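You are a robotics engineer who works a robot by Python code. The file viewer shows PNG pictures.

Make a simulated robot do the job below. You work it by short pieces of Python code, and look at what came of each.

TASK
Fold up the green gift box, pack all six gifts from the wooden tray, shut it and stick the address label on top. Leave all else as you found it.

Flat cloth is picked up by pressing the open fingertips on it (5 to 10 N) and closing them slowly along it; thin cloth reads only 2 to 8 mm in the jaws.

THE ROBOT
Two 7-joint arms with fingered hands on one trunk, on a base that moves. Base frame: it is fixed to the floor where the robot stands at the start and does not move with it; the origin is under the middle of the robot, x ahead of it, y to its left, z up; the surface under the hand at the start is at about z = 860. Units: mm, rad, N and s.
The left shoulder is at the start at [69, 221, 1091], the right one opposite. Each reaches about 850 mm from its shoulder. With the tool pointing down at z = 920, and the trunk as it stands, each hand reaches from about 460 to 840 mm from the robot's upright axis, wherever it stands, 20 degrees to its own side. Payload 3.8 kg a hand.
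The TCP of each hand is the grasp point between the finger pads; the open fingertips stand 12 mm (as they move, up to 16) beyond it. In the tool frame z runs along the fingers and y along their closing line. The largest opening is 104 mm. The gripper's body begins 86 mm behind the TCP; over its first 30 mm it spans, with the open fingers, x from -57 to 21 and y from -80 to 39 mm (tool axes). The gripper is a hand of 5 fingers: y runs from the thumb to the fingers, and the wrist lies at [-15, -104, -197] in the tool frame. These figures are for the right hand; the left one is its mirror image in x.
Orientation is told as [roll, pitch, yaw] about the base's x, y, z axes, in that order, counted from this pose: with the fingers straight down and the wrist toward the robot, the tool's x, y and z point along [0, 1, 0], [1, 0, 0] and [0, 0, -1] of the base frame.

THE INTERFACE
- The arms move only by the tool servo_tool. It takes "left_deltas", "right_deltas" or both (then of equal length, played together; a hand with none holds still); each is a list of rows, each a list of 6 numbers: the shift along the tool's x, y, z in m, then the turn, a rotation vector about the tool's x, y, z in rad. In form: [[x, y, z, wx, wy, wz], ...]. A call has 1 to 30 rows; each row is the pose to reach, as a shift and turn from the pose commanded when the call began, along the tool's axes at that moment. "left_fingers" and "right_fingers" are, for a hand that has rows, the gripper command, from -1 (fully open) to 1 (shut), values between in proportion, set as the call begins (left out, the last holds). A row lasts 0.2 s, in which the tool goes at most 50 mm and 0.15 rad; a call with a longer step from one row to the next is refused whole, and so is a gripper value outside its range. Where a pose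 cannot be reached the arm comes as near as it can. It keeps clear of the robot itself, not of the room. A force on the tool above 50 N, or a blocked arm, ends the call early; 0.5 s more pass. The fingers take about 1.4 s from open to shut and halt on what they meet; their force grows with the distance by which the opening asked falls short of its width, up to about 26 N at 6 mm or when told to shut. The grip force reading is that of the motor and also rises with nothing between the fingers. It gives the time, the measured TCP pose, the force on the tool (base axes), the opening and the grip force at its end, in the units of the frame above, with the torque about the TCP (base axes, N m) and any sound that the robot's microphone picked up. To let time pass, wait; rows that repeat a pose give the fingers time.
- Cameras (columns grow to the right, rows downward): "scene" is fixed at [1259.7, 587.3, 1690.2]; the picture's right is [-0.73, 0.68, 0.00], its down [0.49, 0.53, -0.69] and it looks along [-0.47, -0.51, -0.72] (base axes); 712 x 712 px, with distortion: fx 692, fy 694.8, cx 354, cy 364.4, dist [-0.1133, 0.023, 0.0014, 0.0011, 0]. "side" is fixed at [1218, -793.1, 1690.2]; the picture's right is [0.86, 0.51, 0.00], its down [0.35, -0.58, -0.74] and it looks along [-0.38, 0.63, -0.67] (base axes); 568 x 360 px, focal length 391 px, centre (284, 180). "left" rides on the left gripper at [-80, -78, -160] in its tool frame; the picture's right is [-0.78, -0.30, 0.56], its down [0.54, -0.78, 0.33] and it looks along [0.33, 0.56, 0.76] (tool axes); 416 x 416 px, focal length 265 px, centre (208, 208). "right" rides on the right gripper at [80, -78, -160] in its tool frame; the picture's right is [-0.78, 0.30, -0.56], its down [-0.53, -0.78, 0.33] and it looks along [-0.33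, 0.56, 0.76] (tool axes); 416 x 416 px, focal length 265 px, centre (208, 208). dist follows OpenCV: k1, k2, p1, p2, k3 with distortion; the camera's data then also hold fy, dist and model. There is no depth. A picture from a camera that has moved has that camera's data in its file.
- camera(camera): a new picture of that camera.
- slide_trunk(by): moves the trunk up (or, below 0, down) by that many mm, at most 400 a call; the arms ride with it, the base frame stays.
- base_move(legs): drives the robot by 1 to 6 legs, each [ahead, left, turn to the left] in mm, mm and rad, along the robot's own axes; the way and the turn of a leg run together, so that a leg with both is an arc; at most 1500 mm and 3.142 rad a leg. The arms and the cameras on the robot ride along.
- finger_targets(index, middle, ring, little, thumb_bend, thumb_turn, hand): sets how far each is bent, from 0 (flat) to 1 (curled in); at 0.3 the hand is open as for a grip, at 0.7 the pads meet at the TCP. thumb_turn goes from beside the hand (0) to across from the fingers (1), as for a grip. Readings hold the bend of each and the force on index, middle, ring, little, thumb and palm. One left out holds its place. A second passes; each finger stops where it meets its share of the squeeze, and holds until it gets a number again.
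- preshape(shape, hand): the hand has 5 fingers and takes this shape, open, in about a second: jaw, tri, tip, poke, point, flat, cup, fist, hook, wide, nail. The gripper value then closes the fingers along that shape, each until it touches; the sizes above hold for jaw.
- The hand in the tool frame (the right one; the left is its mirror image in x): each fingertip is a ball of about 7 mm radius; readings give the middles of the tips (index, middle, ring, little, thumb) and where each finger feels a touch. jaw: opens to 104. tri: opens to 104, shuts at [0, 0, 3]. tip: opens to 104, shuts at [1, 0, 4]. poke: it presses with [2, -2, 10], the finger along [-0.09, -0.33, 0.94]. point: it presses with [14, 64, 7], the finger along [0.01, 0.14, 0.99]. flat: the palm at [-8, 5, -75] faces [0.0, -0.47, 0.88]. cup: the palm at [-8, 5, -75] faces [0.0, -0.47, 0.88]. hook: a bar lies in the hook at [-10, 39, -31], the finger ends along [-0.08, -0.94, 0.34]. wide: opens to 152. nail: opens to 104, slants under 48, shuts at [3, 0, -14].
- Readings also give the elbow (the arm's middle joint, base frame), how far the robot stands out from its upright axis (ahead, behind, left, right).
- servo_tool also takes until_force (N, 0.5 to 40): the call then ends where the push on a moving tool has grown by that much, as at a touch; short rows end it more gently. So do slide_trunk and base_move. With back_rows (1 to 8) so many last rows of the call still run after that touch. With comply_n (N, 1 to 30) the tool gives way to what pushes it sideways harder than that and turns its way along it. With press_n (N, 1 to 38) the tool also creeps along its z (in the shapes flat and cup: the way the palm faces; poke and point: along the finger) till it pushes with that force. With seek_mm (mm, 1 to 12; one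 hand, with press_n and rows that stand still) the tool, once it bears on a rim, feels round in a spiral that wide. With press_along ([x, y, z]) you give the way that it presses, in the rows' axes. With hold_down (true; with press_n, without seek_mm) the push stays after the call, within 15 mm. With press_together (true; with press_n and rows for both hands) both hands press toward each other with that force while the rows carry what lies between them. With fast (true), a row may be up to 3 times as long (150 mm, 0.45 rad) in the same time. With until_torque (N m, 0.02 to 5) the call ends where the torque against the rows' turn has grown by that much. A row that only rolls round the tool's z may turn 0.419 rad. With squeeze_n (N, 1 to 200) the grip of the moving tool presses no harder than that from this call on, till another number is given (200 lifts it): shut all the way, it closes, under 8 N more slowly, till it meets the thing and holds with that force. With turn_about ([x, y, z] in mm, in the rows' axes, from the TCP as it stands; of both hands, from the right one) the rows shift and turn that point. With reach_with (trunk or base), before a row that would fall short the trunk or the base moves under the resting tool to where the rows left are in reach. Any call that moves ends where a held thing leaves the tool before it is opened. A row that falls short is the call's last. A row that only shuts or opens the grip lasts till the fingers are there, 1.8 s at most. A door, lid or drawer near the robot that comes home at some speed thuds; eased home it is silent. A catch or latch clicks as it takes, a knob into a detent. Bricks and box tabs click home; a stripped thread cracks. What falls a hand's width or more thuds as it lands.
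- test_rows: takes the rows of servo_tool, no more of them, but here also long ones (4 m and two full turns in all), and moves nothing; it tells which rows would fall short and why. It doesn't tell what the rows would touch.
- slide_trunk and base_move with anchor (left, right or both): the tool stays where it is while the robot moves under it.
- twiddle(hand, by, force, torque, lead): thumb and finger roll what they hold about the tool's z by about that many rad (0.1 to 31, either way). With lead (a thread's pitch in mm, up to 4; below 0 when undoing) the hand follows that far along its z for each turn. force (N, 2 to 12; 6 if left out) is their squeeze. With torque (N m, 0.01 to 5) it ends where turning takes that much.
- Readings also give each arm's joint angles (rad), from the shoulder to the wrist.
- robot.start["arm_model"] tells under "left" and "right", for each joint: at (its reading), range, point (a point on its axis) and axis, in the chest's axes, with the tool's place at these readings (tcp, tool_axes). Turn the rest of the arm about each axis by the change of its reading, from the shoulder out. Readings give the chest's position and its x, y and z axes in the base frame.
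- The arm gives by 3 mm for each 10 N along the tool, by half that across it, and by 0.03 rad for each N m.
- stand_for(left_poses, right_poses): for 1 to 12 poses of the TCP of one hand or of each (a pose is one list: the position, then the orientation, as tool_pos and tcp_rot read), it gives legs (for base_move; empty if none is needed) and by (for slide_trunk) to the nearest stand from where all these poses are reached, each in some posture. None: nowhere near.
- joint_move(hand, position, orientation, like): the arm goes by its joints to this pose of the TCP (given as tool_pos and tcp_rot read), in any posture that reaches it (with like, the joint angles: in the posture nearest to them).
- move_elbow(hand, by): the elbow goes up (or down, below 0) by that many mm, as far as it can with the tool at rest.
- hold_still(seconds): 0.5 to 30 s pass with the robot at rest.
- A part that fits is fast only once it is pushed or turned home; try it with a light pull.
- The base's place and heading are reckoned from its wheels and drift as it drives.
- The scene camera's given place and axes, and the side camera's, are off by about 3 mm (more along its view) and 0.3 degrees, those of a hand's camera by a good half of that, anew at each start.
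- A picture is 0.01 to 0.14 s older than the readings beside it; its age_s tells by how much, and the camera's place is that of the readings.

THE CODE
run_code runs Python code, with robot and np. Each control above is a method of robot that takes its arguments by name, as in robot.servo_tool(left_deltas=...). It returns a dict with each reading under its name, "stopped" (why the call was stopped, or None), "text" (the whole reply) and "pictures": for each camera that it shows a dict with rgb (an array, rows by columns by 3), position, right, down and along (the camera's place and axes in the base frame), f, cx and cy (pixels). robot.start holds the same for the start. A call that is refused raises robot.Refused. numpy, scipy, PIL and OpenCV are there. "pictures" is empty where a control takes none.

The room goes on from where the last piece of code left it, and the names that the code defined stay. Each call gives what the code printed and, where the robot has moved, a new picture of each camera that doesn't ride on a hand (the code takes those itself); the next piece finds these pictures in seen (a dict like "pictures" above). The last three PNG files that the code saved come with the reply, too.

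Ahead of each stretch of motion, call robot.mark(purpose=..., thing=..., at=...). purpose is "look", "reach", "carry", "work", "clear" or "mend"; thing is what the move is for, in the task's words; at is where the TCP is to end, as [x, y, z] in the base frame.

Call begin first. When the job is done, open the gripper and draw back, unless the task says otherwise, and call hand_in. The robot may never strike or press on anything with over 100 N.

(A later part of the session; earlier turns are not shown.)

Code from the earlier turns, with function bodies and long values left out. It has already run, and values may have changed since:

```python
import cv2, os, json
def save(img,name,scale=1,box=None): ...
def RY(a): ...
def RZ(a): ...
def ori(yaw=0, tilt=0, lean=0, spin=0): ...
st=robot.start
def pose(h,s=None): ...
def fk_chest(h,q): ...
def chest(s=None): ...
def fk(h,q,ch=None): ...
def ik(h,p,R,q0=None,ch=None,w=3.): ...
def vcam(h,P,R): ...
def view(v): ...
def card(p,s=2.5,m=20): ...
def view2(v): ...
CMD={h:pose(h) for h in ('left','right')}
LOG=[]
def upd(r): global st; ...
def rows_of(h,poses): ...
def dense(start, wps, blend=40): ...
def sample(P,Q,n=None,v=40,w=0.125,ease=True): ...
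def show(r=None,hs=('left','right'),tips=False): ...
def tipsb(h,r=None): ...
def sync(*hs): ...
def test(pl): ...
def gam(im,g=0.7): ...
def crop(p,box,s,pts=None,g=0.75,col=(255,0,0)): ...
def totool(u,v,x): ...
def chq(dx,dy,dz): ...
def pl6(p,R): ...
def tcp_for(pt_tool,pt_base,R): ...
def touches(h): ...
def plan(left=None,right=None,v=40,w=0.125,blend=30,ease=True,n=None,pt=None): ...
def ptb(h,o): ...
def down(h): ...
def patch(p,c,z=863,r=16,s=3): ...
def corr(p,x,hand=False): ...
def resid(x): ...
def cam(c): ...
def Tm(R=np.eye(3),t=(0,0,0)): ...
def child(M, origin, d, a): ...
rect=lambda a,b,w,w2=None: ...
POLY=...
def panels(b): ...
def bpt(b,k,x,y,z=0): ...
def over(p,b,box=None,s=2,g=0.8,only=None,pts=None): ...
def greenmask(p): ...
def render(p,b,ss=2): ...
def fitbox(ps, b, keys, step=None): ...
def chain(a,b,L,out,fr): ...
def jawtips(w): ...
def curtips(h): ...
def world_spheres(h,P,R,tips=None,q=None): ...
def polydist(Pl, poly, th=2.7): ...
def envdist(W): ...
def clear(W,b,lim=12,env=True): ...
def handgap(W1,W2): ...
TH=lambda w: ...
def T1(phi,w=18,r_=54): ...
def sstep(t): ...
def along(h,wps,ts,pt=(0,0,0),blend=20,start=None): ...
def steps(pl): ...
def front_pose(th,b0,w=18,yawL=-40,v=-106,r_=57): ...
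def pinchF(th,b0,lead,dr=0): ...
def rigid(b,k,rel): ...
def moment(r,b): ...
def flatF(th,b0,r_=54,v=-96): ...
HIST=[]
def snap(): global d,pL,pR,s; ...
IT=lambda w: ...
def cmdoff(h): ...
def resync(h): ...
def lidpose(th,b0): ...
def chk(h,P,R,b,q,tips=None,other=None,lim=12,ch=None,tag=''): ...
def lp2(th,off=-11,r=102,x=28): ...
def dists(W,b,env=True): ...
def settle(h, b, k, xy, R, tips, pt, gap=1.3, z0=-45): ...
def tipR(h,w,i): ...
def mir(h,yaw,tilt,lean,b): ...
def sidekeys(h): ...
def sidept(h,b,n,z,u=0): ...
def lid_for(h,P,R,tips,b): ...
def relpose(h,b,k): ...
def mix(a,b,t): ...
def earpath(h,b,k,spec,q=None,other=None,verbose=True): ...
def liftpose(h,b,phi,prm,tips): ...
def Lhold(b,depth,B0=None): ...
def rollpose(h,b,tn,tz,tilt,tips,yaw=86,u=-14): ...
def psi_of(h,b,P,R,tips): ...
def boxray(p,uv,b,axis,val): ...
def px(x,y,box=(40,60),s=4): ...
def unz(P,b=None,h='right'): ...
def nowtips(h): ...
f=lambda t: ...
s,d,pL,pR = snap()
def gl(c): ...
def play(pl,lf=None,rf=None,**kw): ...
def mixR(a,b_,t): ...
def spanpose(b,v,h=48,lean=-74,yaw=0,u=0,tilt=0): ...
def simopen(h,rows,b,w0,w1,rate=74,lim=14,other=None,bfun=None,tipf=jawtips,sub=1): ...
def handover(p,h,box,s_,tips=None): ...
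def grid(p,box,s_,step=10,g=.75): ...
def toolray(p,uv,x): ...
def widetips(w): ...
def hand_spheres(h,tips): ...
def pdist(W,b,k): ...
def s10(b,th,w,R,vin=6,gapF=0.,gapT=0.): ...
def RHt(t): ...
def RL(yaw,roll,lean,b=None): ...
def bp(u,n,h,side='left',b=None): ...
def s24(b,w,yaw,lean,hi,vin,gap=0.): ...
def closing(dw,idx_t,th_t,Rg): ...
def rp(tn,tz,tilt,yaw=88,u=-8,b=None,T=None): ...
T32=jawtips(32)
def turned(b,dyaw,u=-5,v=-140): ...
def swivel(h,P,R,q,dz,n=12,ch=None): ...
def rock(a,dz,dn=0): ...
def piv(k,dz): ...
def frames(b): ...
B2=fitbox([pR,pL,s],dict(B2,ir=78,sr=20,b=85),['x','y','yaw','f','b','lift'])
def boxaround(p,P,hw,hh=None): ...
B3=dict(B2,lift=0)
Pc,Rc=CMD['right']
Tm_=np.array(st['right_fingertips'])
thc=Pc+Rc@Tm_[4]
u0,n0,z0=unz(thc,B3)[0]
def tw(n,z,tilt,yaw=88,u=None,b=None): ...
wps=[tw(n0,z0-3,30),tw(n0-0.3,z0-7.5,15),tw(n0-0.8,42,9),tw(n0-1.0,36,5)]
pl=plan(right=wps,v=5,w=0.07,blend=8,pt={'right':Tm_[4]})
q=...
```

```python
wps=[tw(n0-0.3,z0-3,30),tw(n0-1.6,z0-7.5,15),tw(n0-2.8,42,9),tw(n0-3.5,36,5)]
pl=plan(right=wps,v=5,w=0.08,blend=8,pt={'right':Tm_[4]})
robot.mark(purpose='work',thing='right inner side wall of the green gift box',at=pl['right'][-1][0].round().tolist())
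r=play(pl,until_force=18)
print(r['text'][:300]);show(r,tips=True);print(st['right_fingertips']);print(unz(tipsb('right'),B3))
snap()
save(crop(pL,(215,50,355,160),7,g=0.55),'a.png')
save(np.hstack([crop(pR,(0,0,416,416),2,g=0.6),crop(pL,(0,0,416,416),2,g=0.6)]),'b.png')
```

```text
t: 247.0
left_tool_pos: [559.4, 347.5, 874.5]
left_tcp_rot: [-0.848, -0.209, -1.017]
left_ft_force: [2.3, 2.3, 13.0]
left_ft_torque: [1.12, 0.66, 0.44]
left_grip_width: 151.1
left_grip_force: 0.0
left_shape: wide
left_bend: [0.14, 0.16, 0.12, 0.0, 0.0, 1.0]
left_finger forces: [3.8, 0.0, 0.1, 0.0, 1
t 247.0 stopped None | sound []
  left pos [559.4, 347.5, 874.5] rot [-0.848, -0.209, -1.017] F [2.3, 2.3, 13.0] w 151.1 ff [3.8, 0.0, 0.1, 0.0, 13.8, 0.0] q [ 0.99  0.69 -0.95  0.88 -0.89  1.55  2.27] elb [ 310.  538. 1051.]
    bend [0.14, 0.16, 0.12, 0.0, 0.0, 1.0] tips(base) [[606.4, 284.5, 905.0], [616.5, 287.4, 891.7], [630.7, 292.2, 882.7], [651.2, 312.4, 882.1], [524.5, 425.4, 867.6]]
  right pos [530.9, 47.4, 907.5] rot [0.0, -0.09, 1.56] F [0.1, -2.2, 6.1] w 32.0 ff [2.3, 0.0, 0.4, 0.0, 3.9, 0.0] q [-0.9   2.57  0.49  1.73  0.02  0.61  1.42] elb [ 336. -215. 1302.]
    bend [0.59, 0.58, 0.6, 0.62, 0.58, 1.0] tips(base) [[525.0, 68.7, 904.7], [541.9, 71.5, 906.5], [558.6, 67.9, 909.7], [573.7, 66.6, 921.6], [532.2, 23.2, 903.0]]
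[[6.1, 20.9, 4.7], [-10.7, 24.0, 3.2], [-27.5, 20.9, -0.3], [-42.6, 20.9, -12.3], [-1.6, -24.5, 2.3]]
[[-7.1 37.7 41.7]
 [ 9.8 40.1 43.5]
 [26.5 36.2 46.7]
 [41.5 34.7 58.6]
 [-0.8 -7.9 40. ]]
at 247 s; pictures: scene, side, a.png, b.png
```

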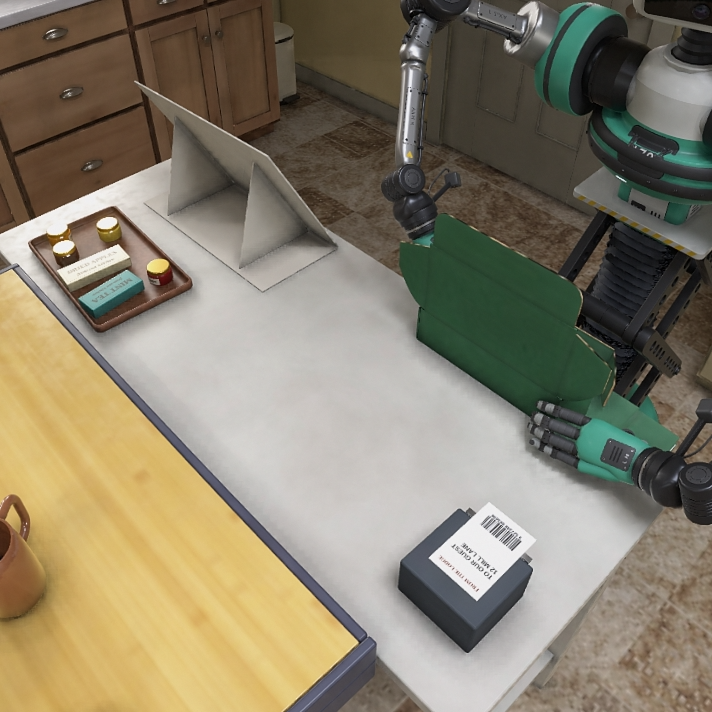

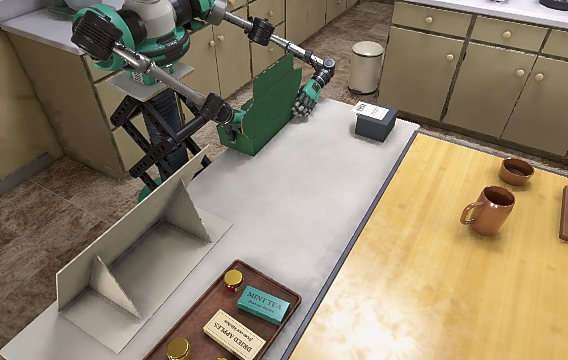

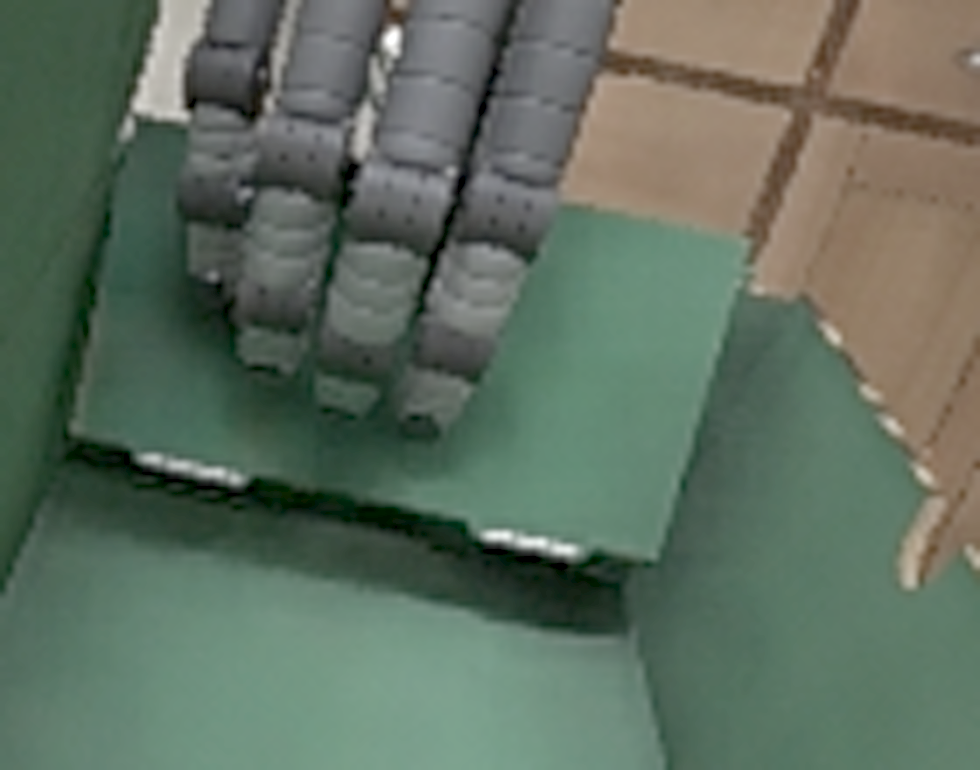

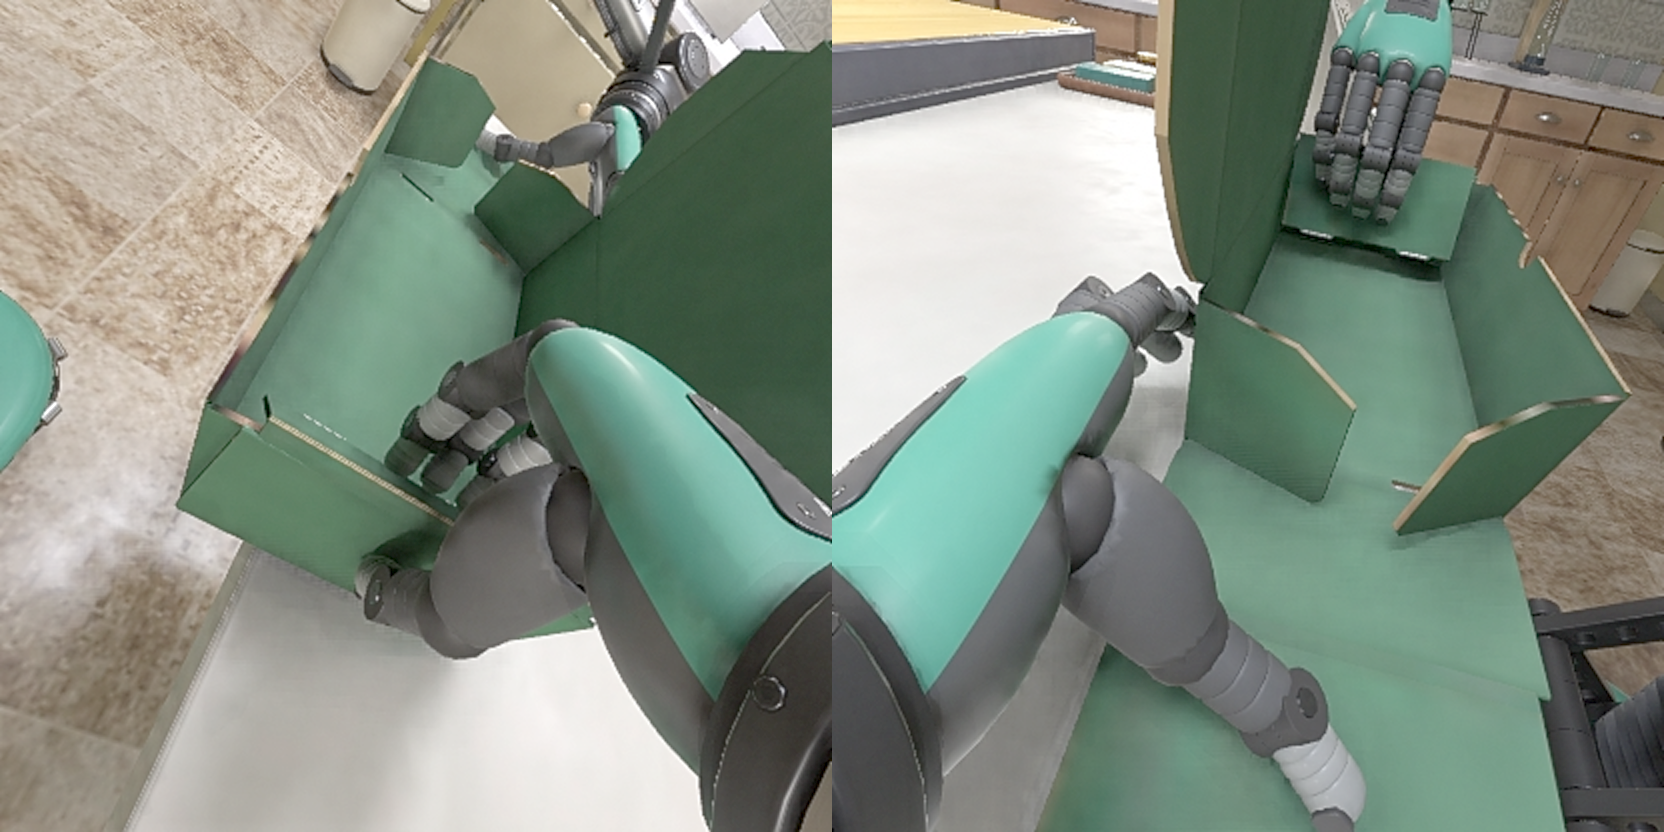

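```python
P,R=CMD['right'];Mb=frames(B3)['base'][:3,:3]
ts=[.3,.6,.85,1,1,1]
pl={'right':[(P+Mb@np.array([0,-10.5*t,0]),R) for t in ts]}
robot.mark(purpose='work',thing='right inner side wall of the green gift box',at=pl['right'][-1][0].round().tolist())
r=play(pl,rf=1,squeeze_n=7.9)
print([l for l in r['text'].split('\n') if 'sound' in l or 'heard' in l or 'click' in l or 'mean' in l]);show(r,tips=True);print(st['right_fingertips']);print(unz(tipsb('right'),B3))
snap()
save(crop(pL,(215,50,355,160),7,g=0.55),'a.png')
save(np.hstack([crop(pR,(0,0,416,416),2,g=0.6),crop(pL,(0,0,416,416),2,g=0.6)]),'b.png')
```

```text
['left_mean force: [1.63, -0.45, 14.04]', 'right_mean force: [-0.91, 6.63, 2.02]']
t 248.5 stopped None | sound []
  left pos [558.0, 348.3, 874.0] rot [-0.845, -0.208, -1.024] F [1.1, -0.4, 13.3] w 151.9 ff [2.3, 0.0, 0.0, 0.1, 14.3, 0.0] q [ 1.    0.69 -0.95  0.89 -0.89  1.56  2.27] elb [ 310.  538. 1051.]
    bend [0.14, 0.16, 0.12, 0.0, 0.0, 1.0] tips(base) [[604.1, 285.4, 905.7], [614.6, 287.8, 891.2], [628.9, 292.5, 882.2], [649.5, 312.6, 881.7], [523.3, 425.9, 867.4]]
  right pos [529.1, 40.8, 905.7] rot [0.0, -0.091, 1.566] F [0.2, 6.6, 2.3] w 30.0 ff [5.6, 2.7, 2.6, 0.0, 4.5, 0.1] q [-0.95  2.49  0.56  1.73 -0.14  0.63  1.51] elb [ 329. -235. 1287.]
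    bend [0.58, 0.57, 0.59, 0.62, 0.59, 1.0] tips(base) [[523.7, 63.9, 903.2], [540.9, 64.9, 904.0], [557.1, 62.7, 907.3], [571.8, 60.3, 919.8], [528.8, 22.8, 901.9]]
[[5.5, 22.7, 4.6], [-11.7, 23.9, 3.9], [-27.9, 22.1, 0.4], [-42.6, 20.9, -12.3], [0.2, -18.3, 2.1]]
[[-8.5 32.9 40.2]
 [ 8.7 33.6 41. ]
 [24.8 31.1 44.3]
 [39.5 28.3 56.8]
 [-4.3 -8.3 38.9]]
at 249 s; pictures: scene, side, a.png, b.png
```

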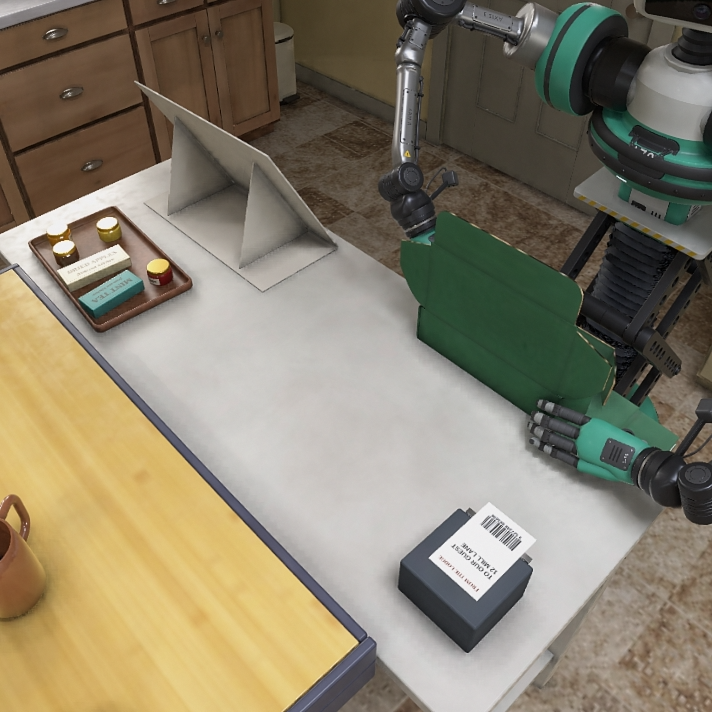

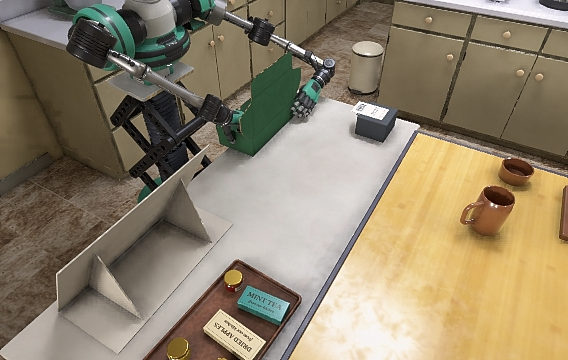

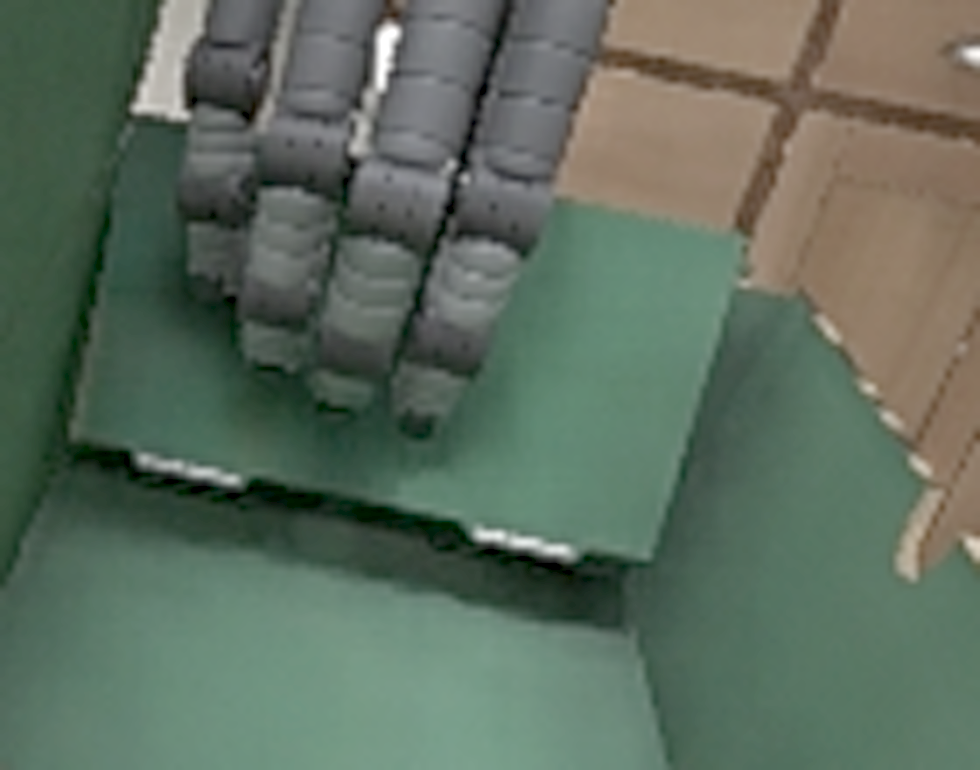

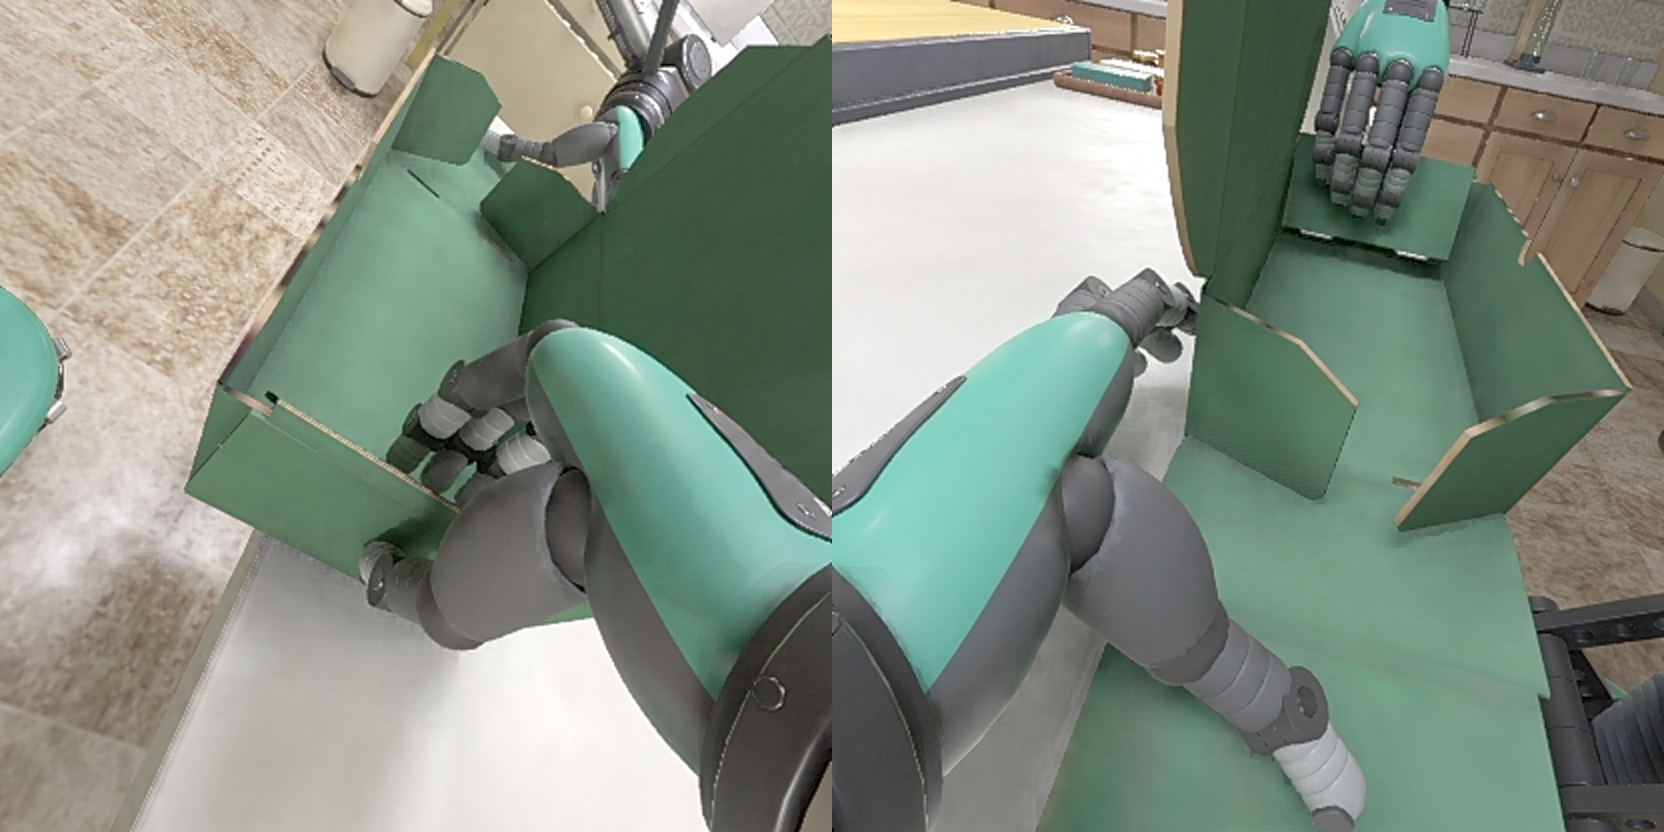

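```python
B4=fitbox([s,d],dict(B3,sr=20,ir=135),['x','y','yaw','b','f'])
save(np.hstack([crop(pR,(85,170,185,270),8,g=0.6),over(pR,B4,(85,170,185,270),8,g=0.6)]),'a.png')
save(np.hstack([crop(pL,(215,55,355,155),6,g=0.5),over(pL,B4,(215,55,355,155),6,g=0.5)]),'b.png')
bx=boxaround(d,[540,40,900],32,32)
save(np.hstack([crop(d,bx,12,g=0.6),over(d,B4,bx,12,g=0.6)]),'c.png')
print(touches('right') if 'touches' in globals() else '')
```

```text
{'x': 527.7, 'y': 170.0, 'yaw': 1.5, 'b': 90.4, 'f': 84.7} 1587
touch raw [[6.8, 19.5, 6.0], [-11.6, 19.9, 7.9], [-27.5, 17.3, 2.9], None, [0.5, -13.5, 3.2]]
  finger 0 base [522.4  60.8 901.5] from tip (tool) [ 1.3 -3.2  1.4] d 3.7
  finger 1 base [540.8  61.3 899.6] from tip (tool) [ 0.1 -4.   4. ] d 5.7
  finger 2 base [556.7  58.2 904.4] from tip (tool) [ 0.4 -4.8  2.5] d 5.4
  finger 4 base [528.5  27.6 901.3] from tip (tool) [0.3 4.8 1.1] d 4.9
None
at 249 s; pictures: a.png, b.png, c.png
```

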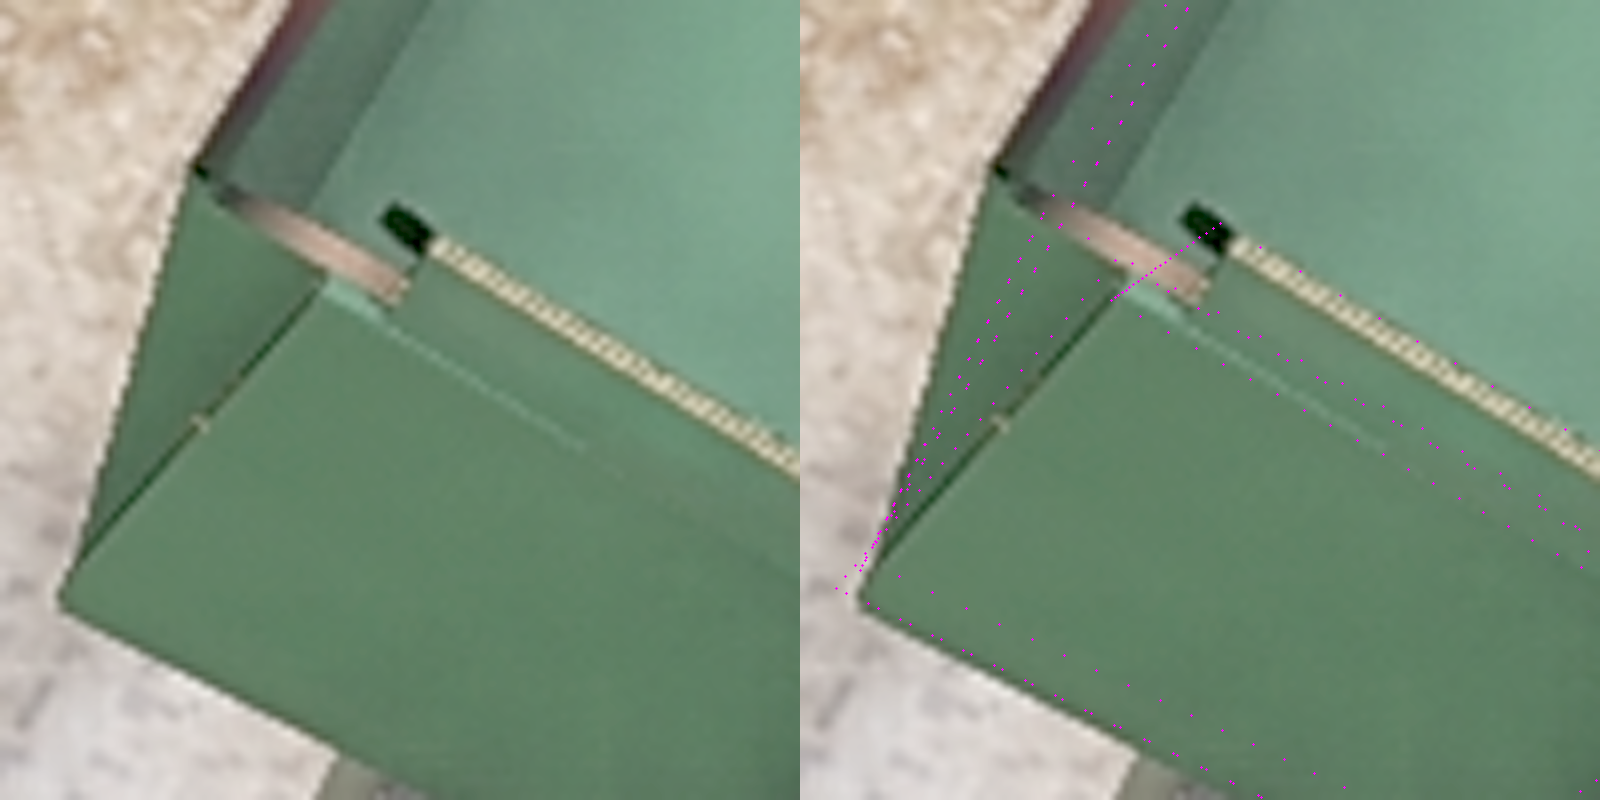

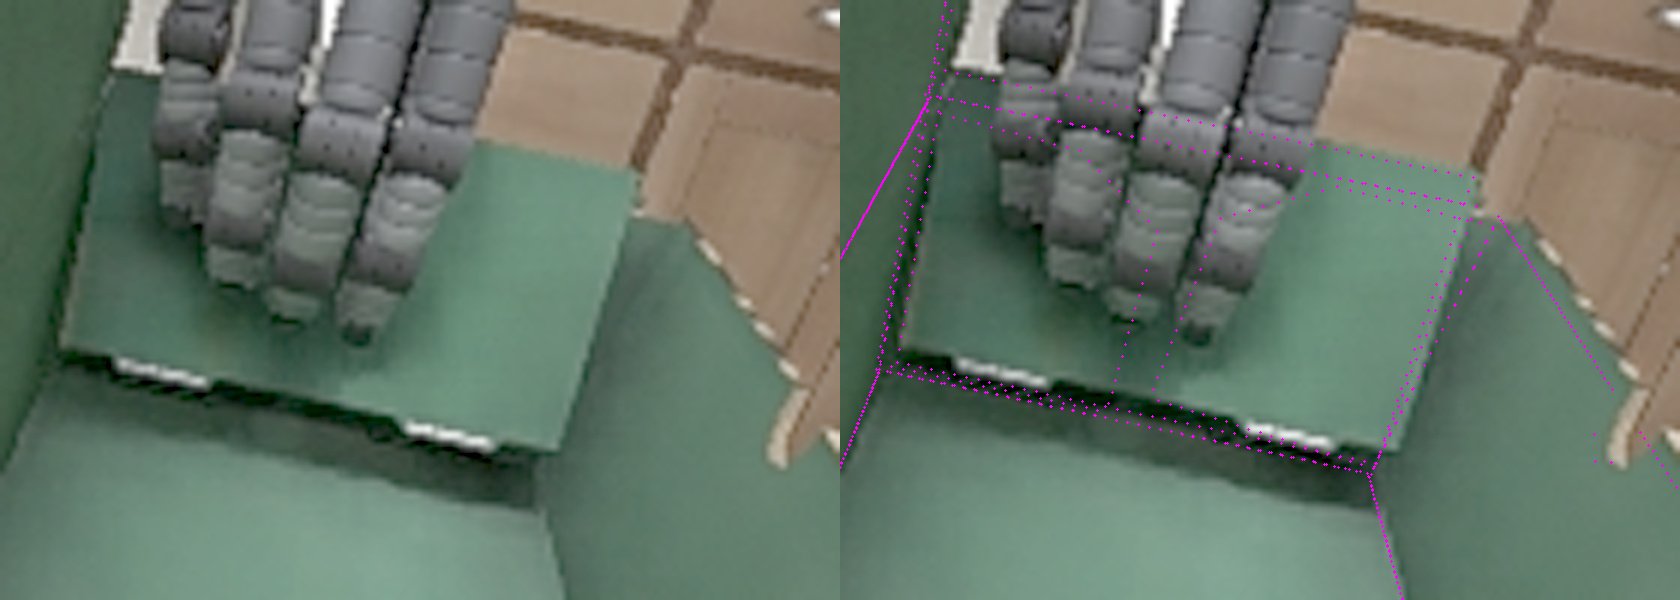

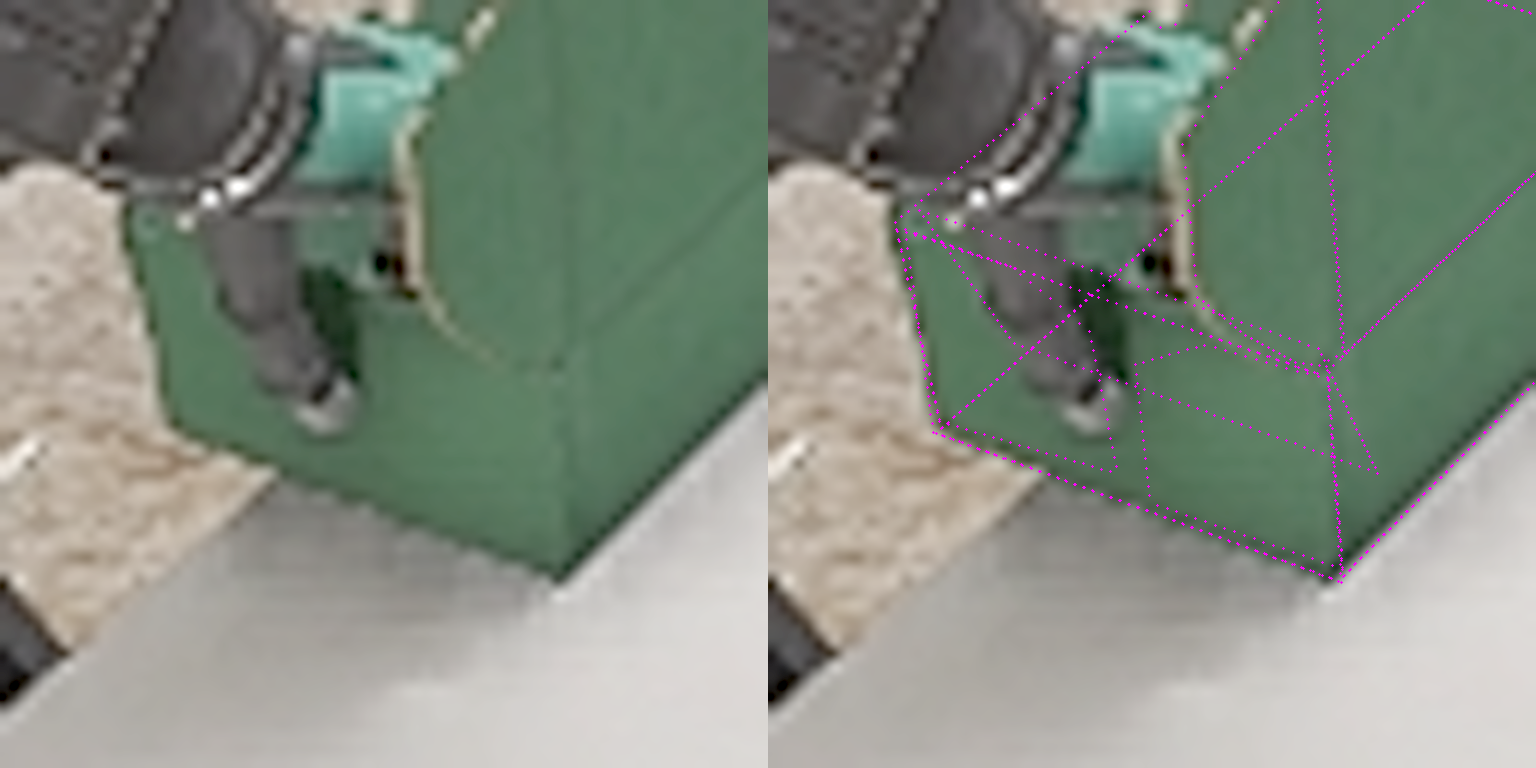

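```python
print([ (i,round(h[0],1)) for i,h in enumerate(HIST)][-22:])
ims=[]
seenT=set()
for i in range(len(HIST)-1,0,-1):
    h=HIST[i]
    if round(h[0],1) in seenT or h[0]<205: continue
    seenT.add(round(h[0],1))
    p=h[4];bx=boxaround(p,[470,32,935],45,45);im=crop(p,bx,5,g=0.6).copy();cv2.putText(im,str(round(h[0],1)),(5,25),0,.8,(255,0,0),2);ims.append(im)
ims=ims[:12][::-1]
while len(ims)%4: ims.append(np.zeros_like(ims[0]))
save(np.vstack([np.hstack(ims[i:i+4]) for i in range(0,len(ims),4)]),'a.png')
```

```text
[(45, 203.4), (46, 205.3), (47, 206.8), (48, 208.3), (49, 211.7), (50, 214.9), (51, 218.3), (52, 219.7), (53, 221.7), (54, 225.7), (55, 227.6), (56, 229.3), (57, 230.6), (58, 231.9), (59, 234.4), (60, 238.7), (61, 240.8), (62, 242.8), (63, 244.3), (64, 244.3), (65, 247.0), (66, 248.5)]
at 249 s; pictures: a.png
```

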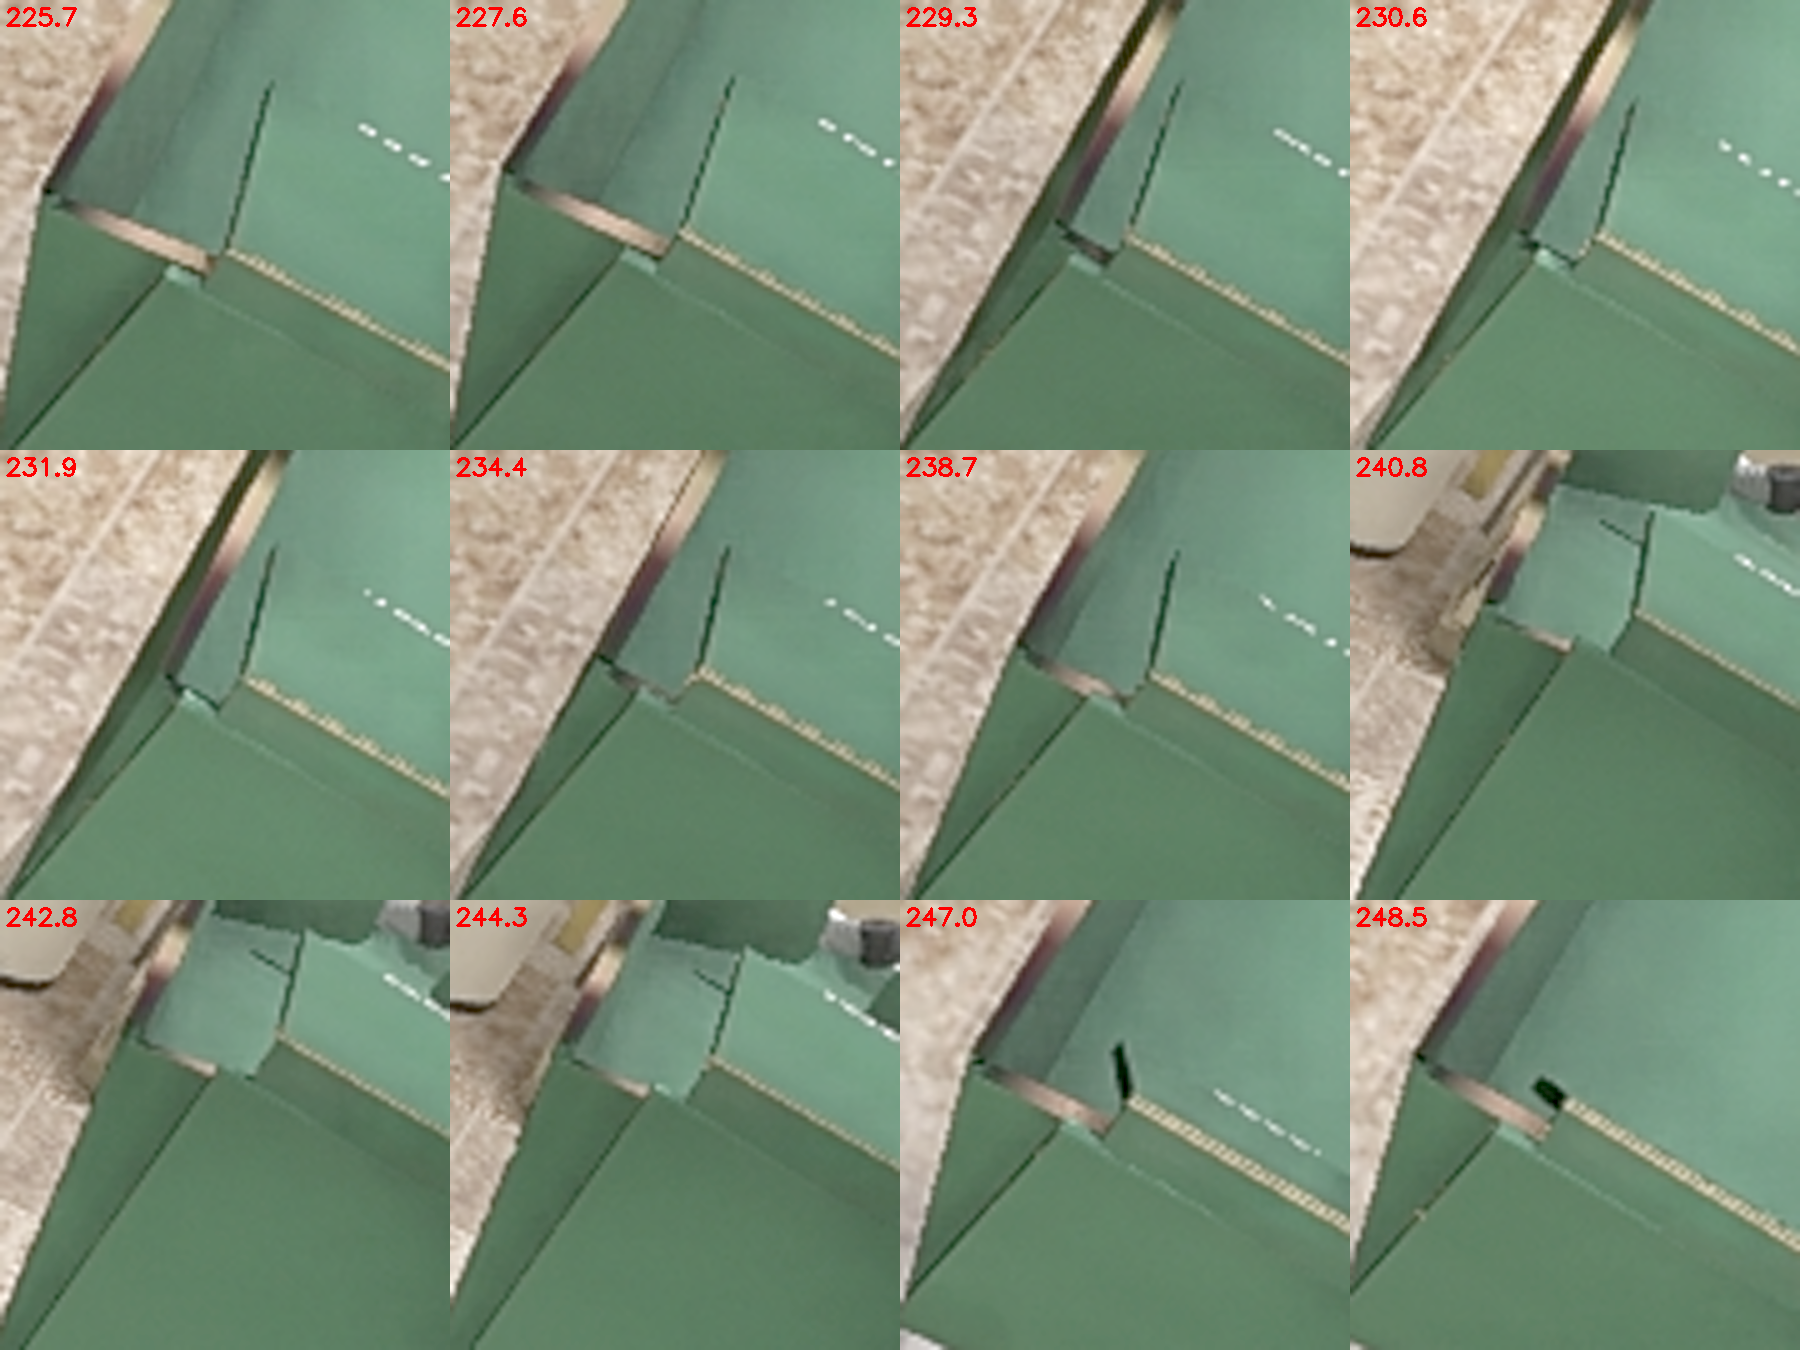

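```python
def enh(im,lo=2,hi=98):
    g=im.astype(np.float32)[...,1];g=g-cv2.GaussianBlur(g,(0,0),25);return np.clip(128+g*14,0,255).astype(np.uint8)
c=crop(pL,(180,230,416,416),5,g=1.0)
save(np.hstack([over(pL,B4,(180,230,416,416),4,g=.8),cv2.cvtColor(enh(crop(pL,(180,230,416,416),4,g=1.0)),cv2.COLOR_GRAY2RGB)]),'a.png')
c=crop(pR,(90,170,250,310),6,g=1.0)
save(np.hstack([crop(pR,(90,170,250,310),6,g=.7),cv2.cvtColor(enh(c),cv2.COLOR_GRAY2RGB)]),'b.png')
```

```text
at 249 s; pictures: a.png, b.png
```

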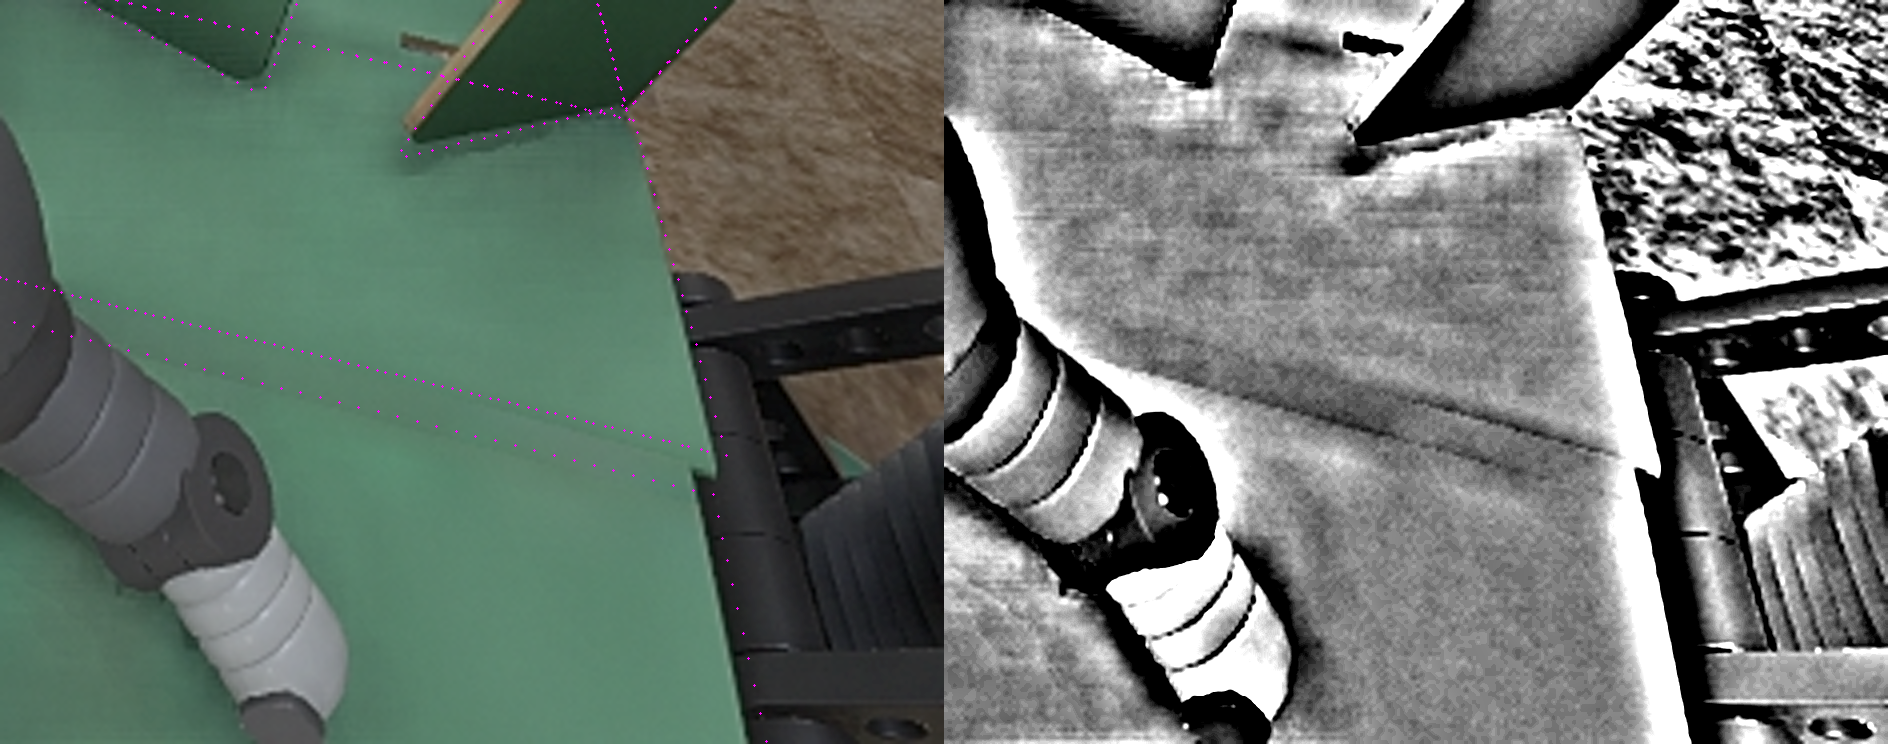

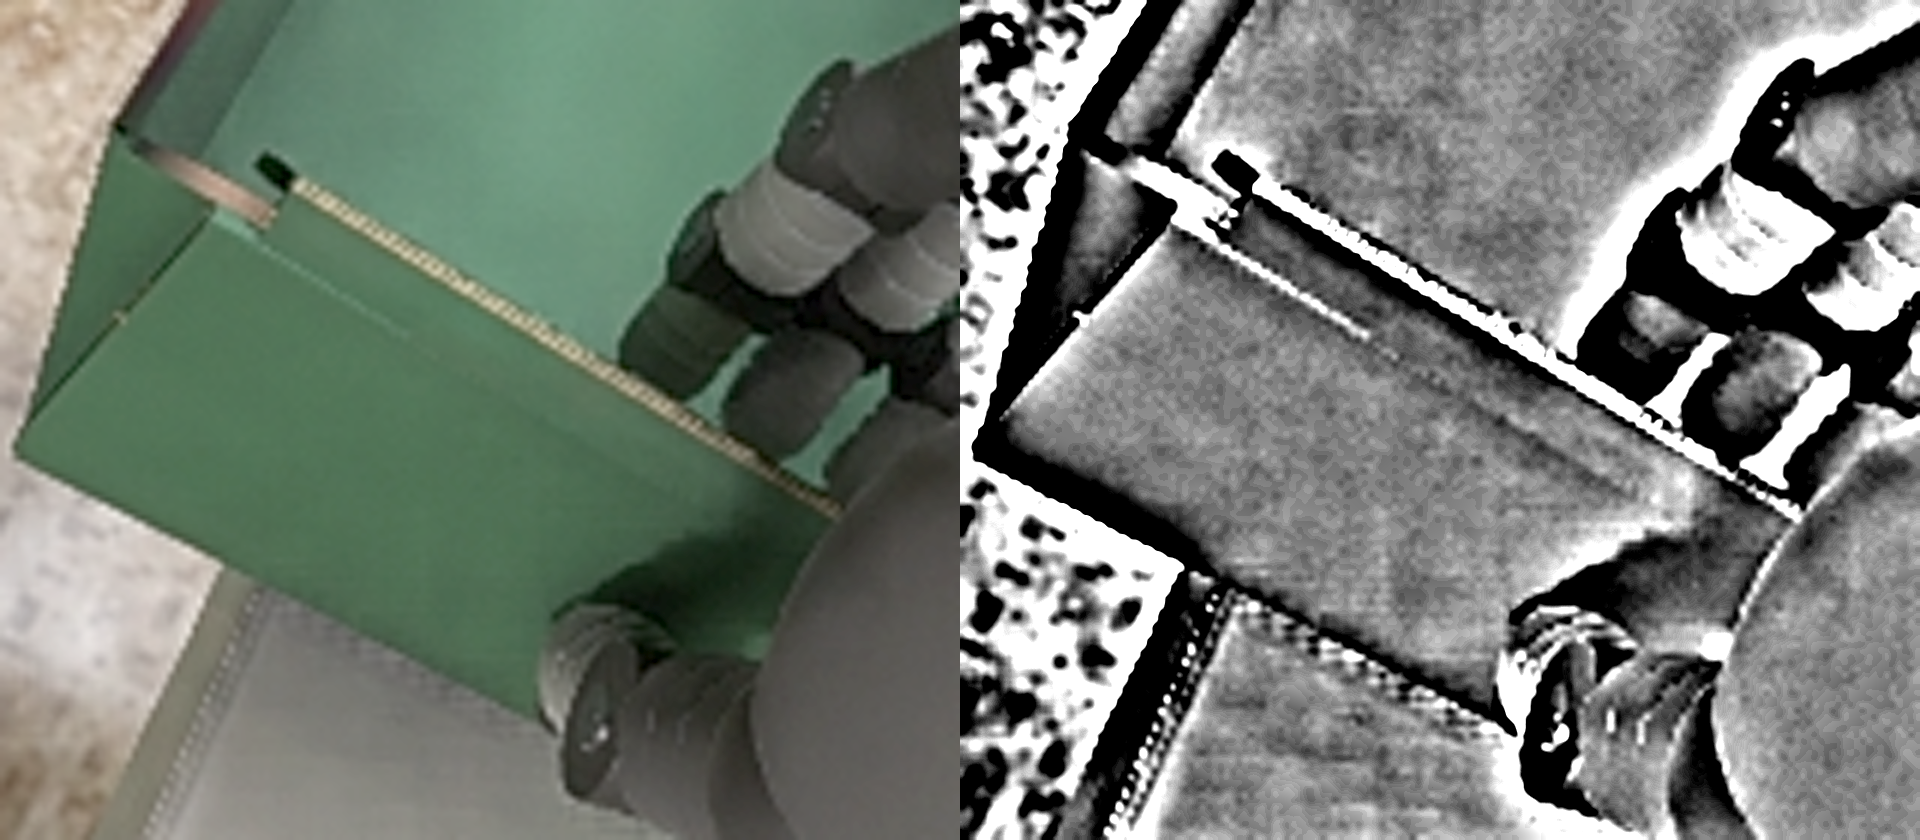

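```python
def snd(r): return [l for l in r['text'].split('\n') if any(k in l.lower() for k in('sound','heard','click','mean','thud','crack'))]
P,R=CMD['right']
pl={'right':[(P,R)]*5}
robot.mark(purpose='work',thing='right inner side wall of the green gift box',at=P.round().tolist())
r=play(pl,rf=1,squeeze_n=26)
print(snd(r));show(r,tips=True);print(st['right_fingertips']);print(unz(tipsb('right'),B4))
snap()
save(np.hstack([crop(pR,(85,150,245,310),5,g=0.6),crop(pL,(205,30,365,190),5,g=0.55)]),'a.png')
```

```text
['left_mean force: [1.6, 0.41, 14.28]', 'right_mean force: [-0.86, 5.47, 1.46]']
t 249.6 stopped None | sound []
  left pos [558.0, 348.4, 874.1] rot [-0.843, -0.207, -1.029] F [0.0, 0.2, 14.7] w 151.4 ff [2.1, 0.0, 0.0, 0.0, 14.4, 0.0] q [ 1.    0.69 -0.95  0.88 -0.9   1.56  2.27] elb [ 310.  540. 1051.]
    bend [0.14, 0.16, 0.12, 0.0, 0.0, 1.0] tips(base) [[604.2, 285.7, 905.9], [614.3, 287.6, 891.2], [628.7, 292.3, 882.3], [649.4, 312.3, 881.8], [523.7, 426.2, 867.6]]
  right pos [529.3, 40.3, 905.8] rot [0.0, -0.096, 1.566] F [-0.5, 5.4, 0.5] w 24.8 ff [12.9, 7.0, 3.4, 0.0, 20.4, 0.1] q [-0.95  2.49  0.56  1.73 -0.14  0.63  1.51] elb [ 329. -235. 1287.]
    bend [0.59, 0.58, 0.6, 0.63, 0.61, 1.0] tips(base) [[523.2, 61.3, 904.2], [540.5, 63.3, 903.9], [558.1, 61.2, 907.2], [572.3, 57.5, 919.1], [528.8, 21.8, 902.8]]
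[[6.2, 20.7, 3.6], [-11.1, 22.8, 4.1], [-28.7, 21.1, 0.6], [-42.9, 18.6, -11.6], [0.4, -18.7, 1.2]]
[[-7.3 30.9 41.2]
 [10.  32.5 40.9]
 [27.5 30.  44.2]
 [41.6 25.9 56.1]
 [-2.8 -8.7 39.8]]
at 250 s; pictures: scene, side, a.png
```

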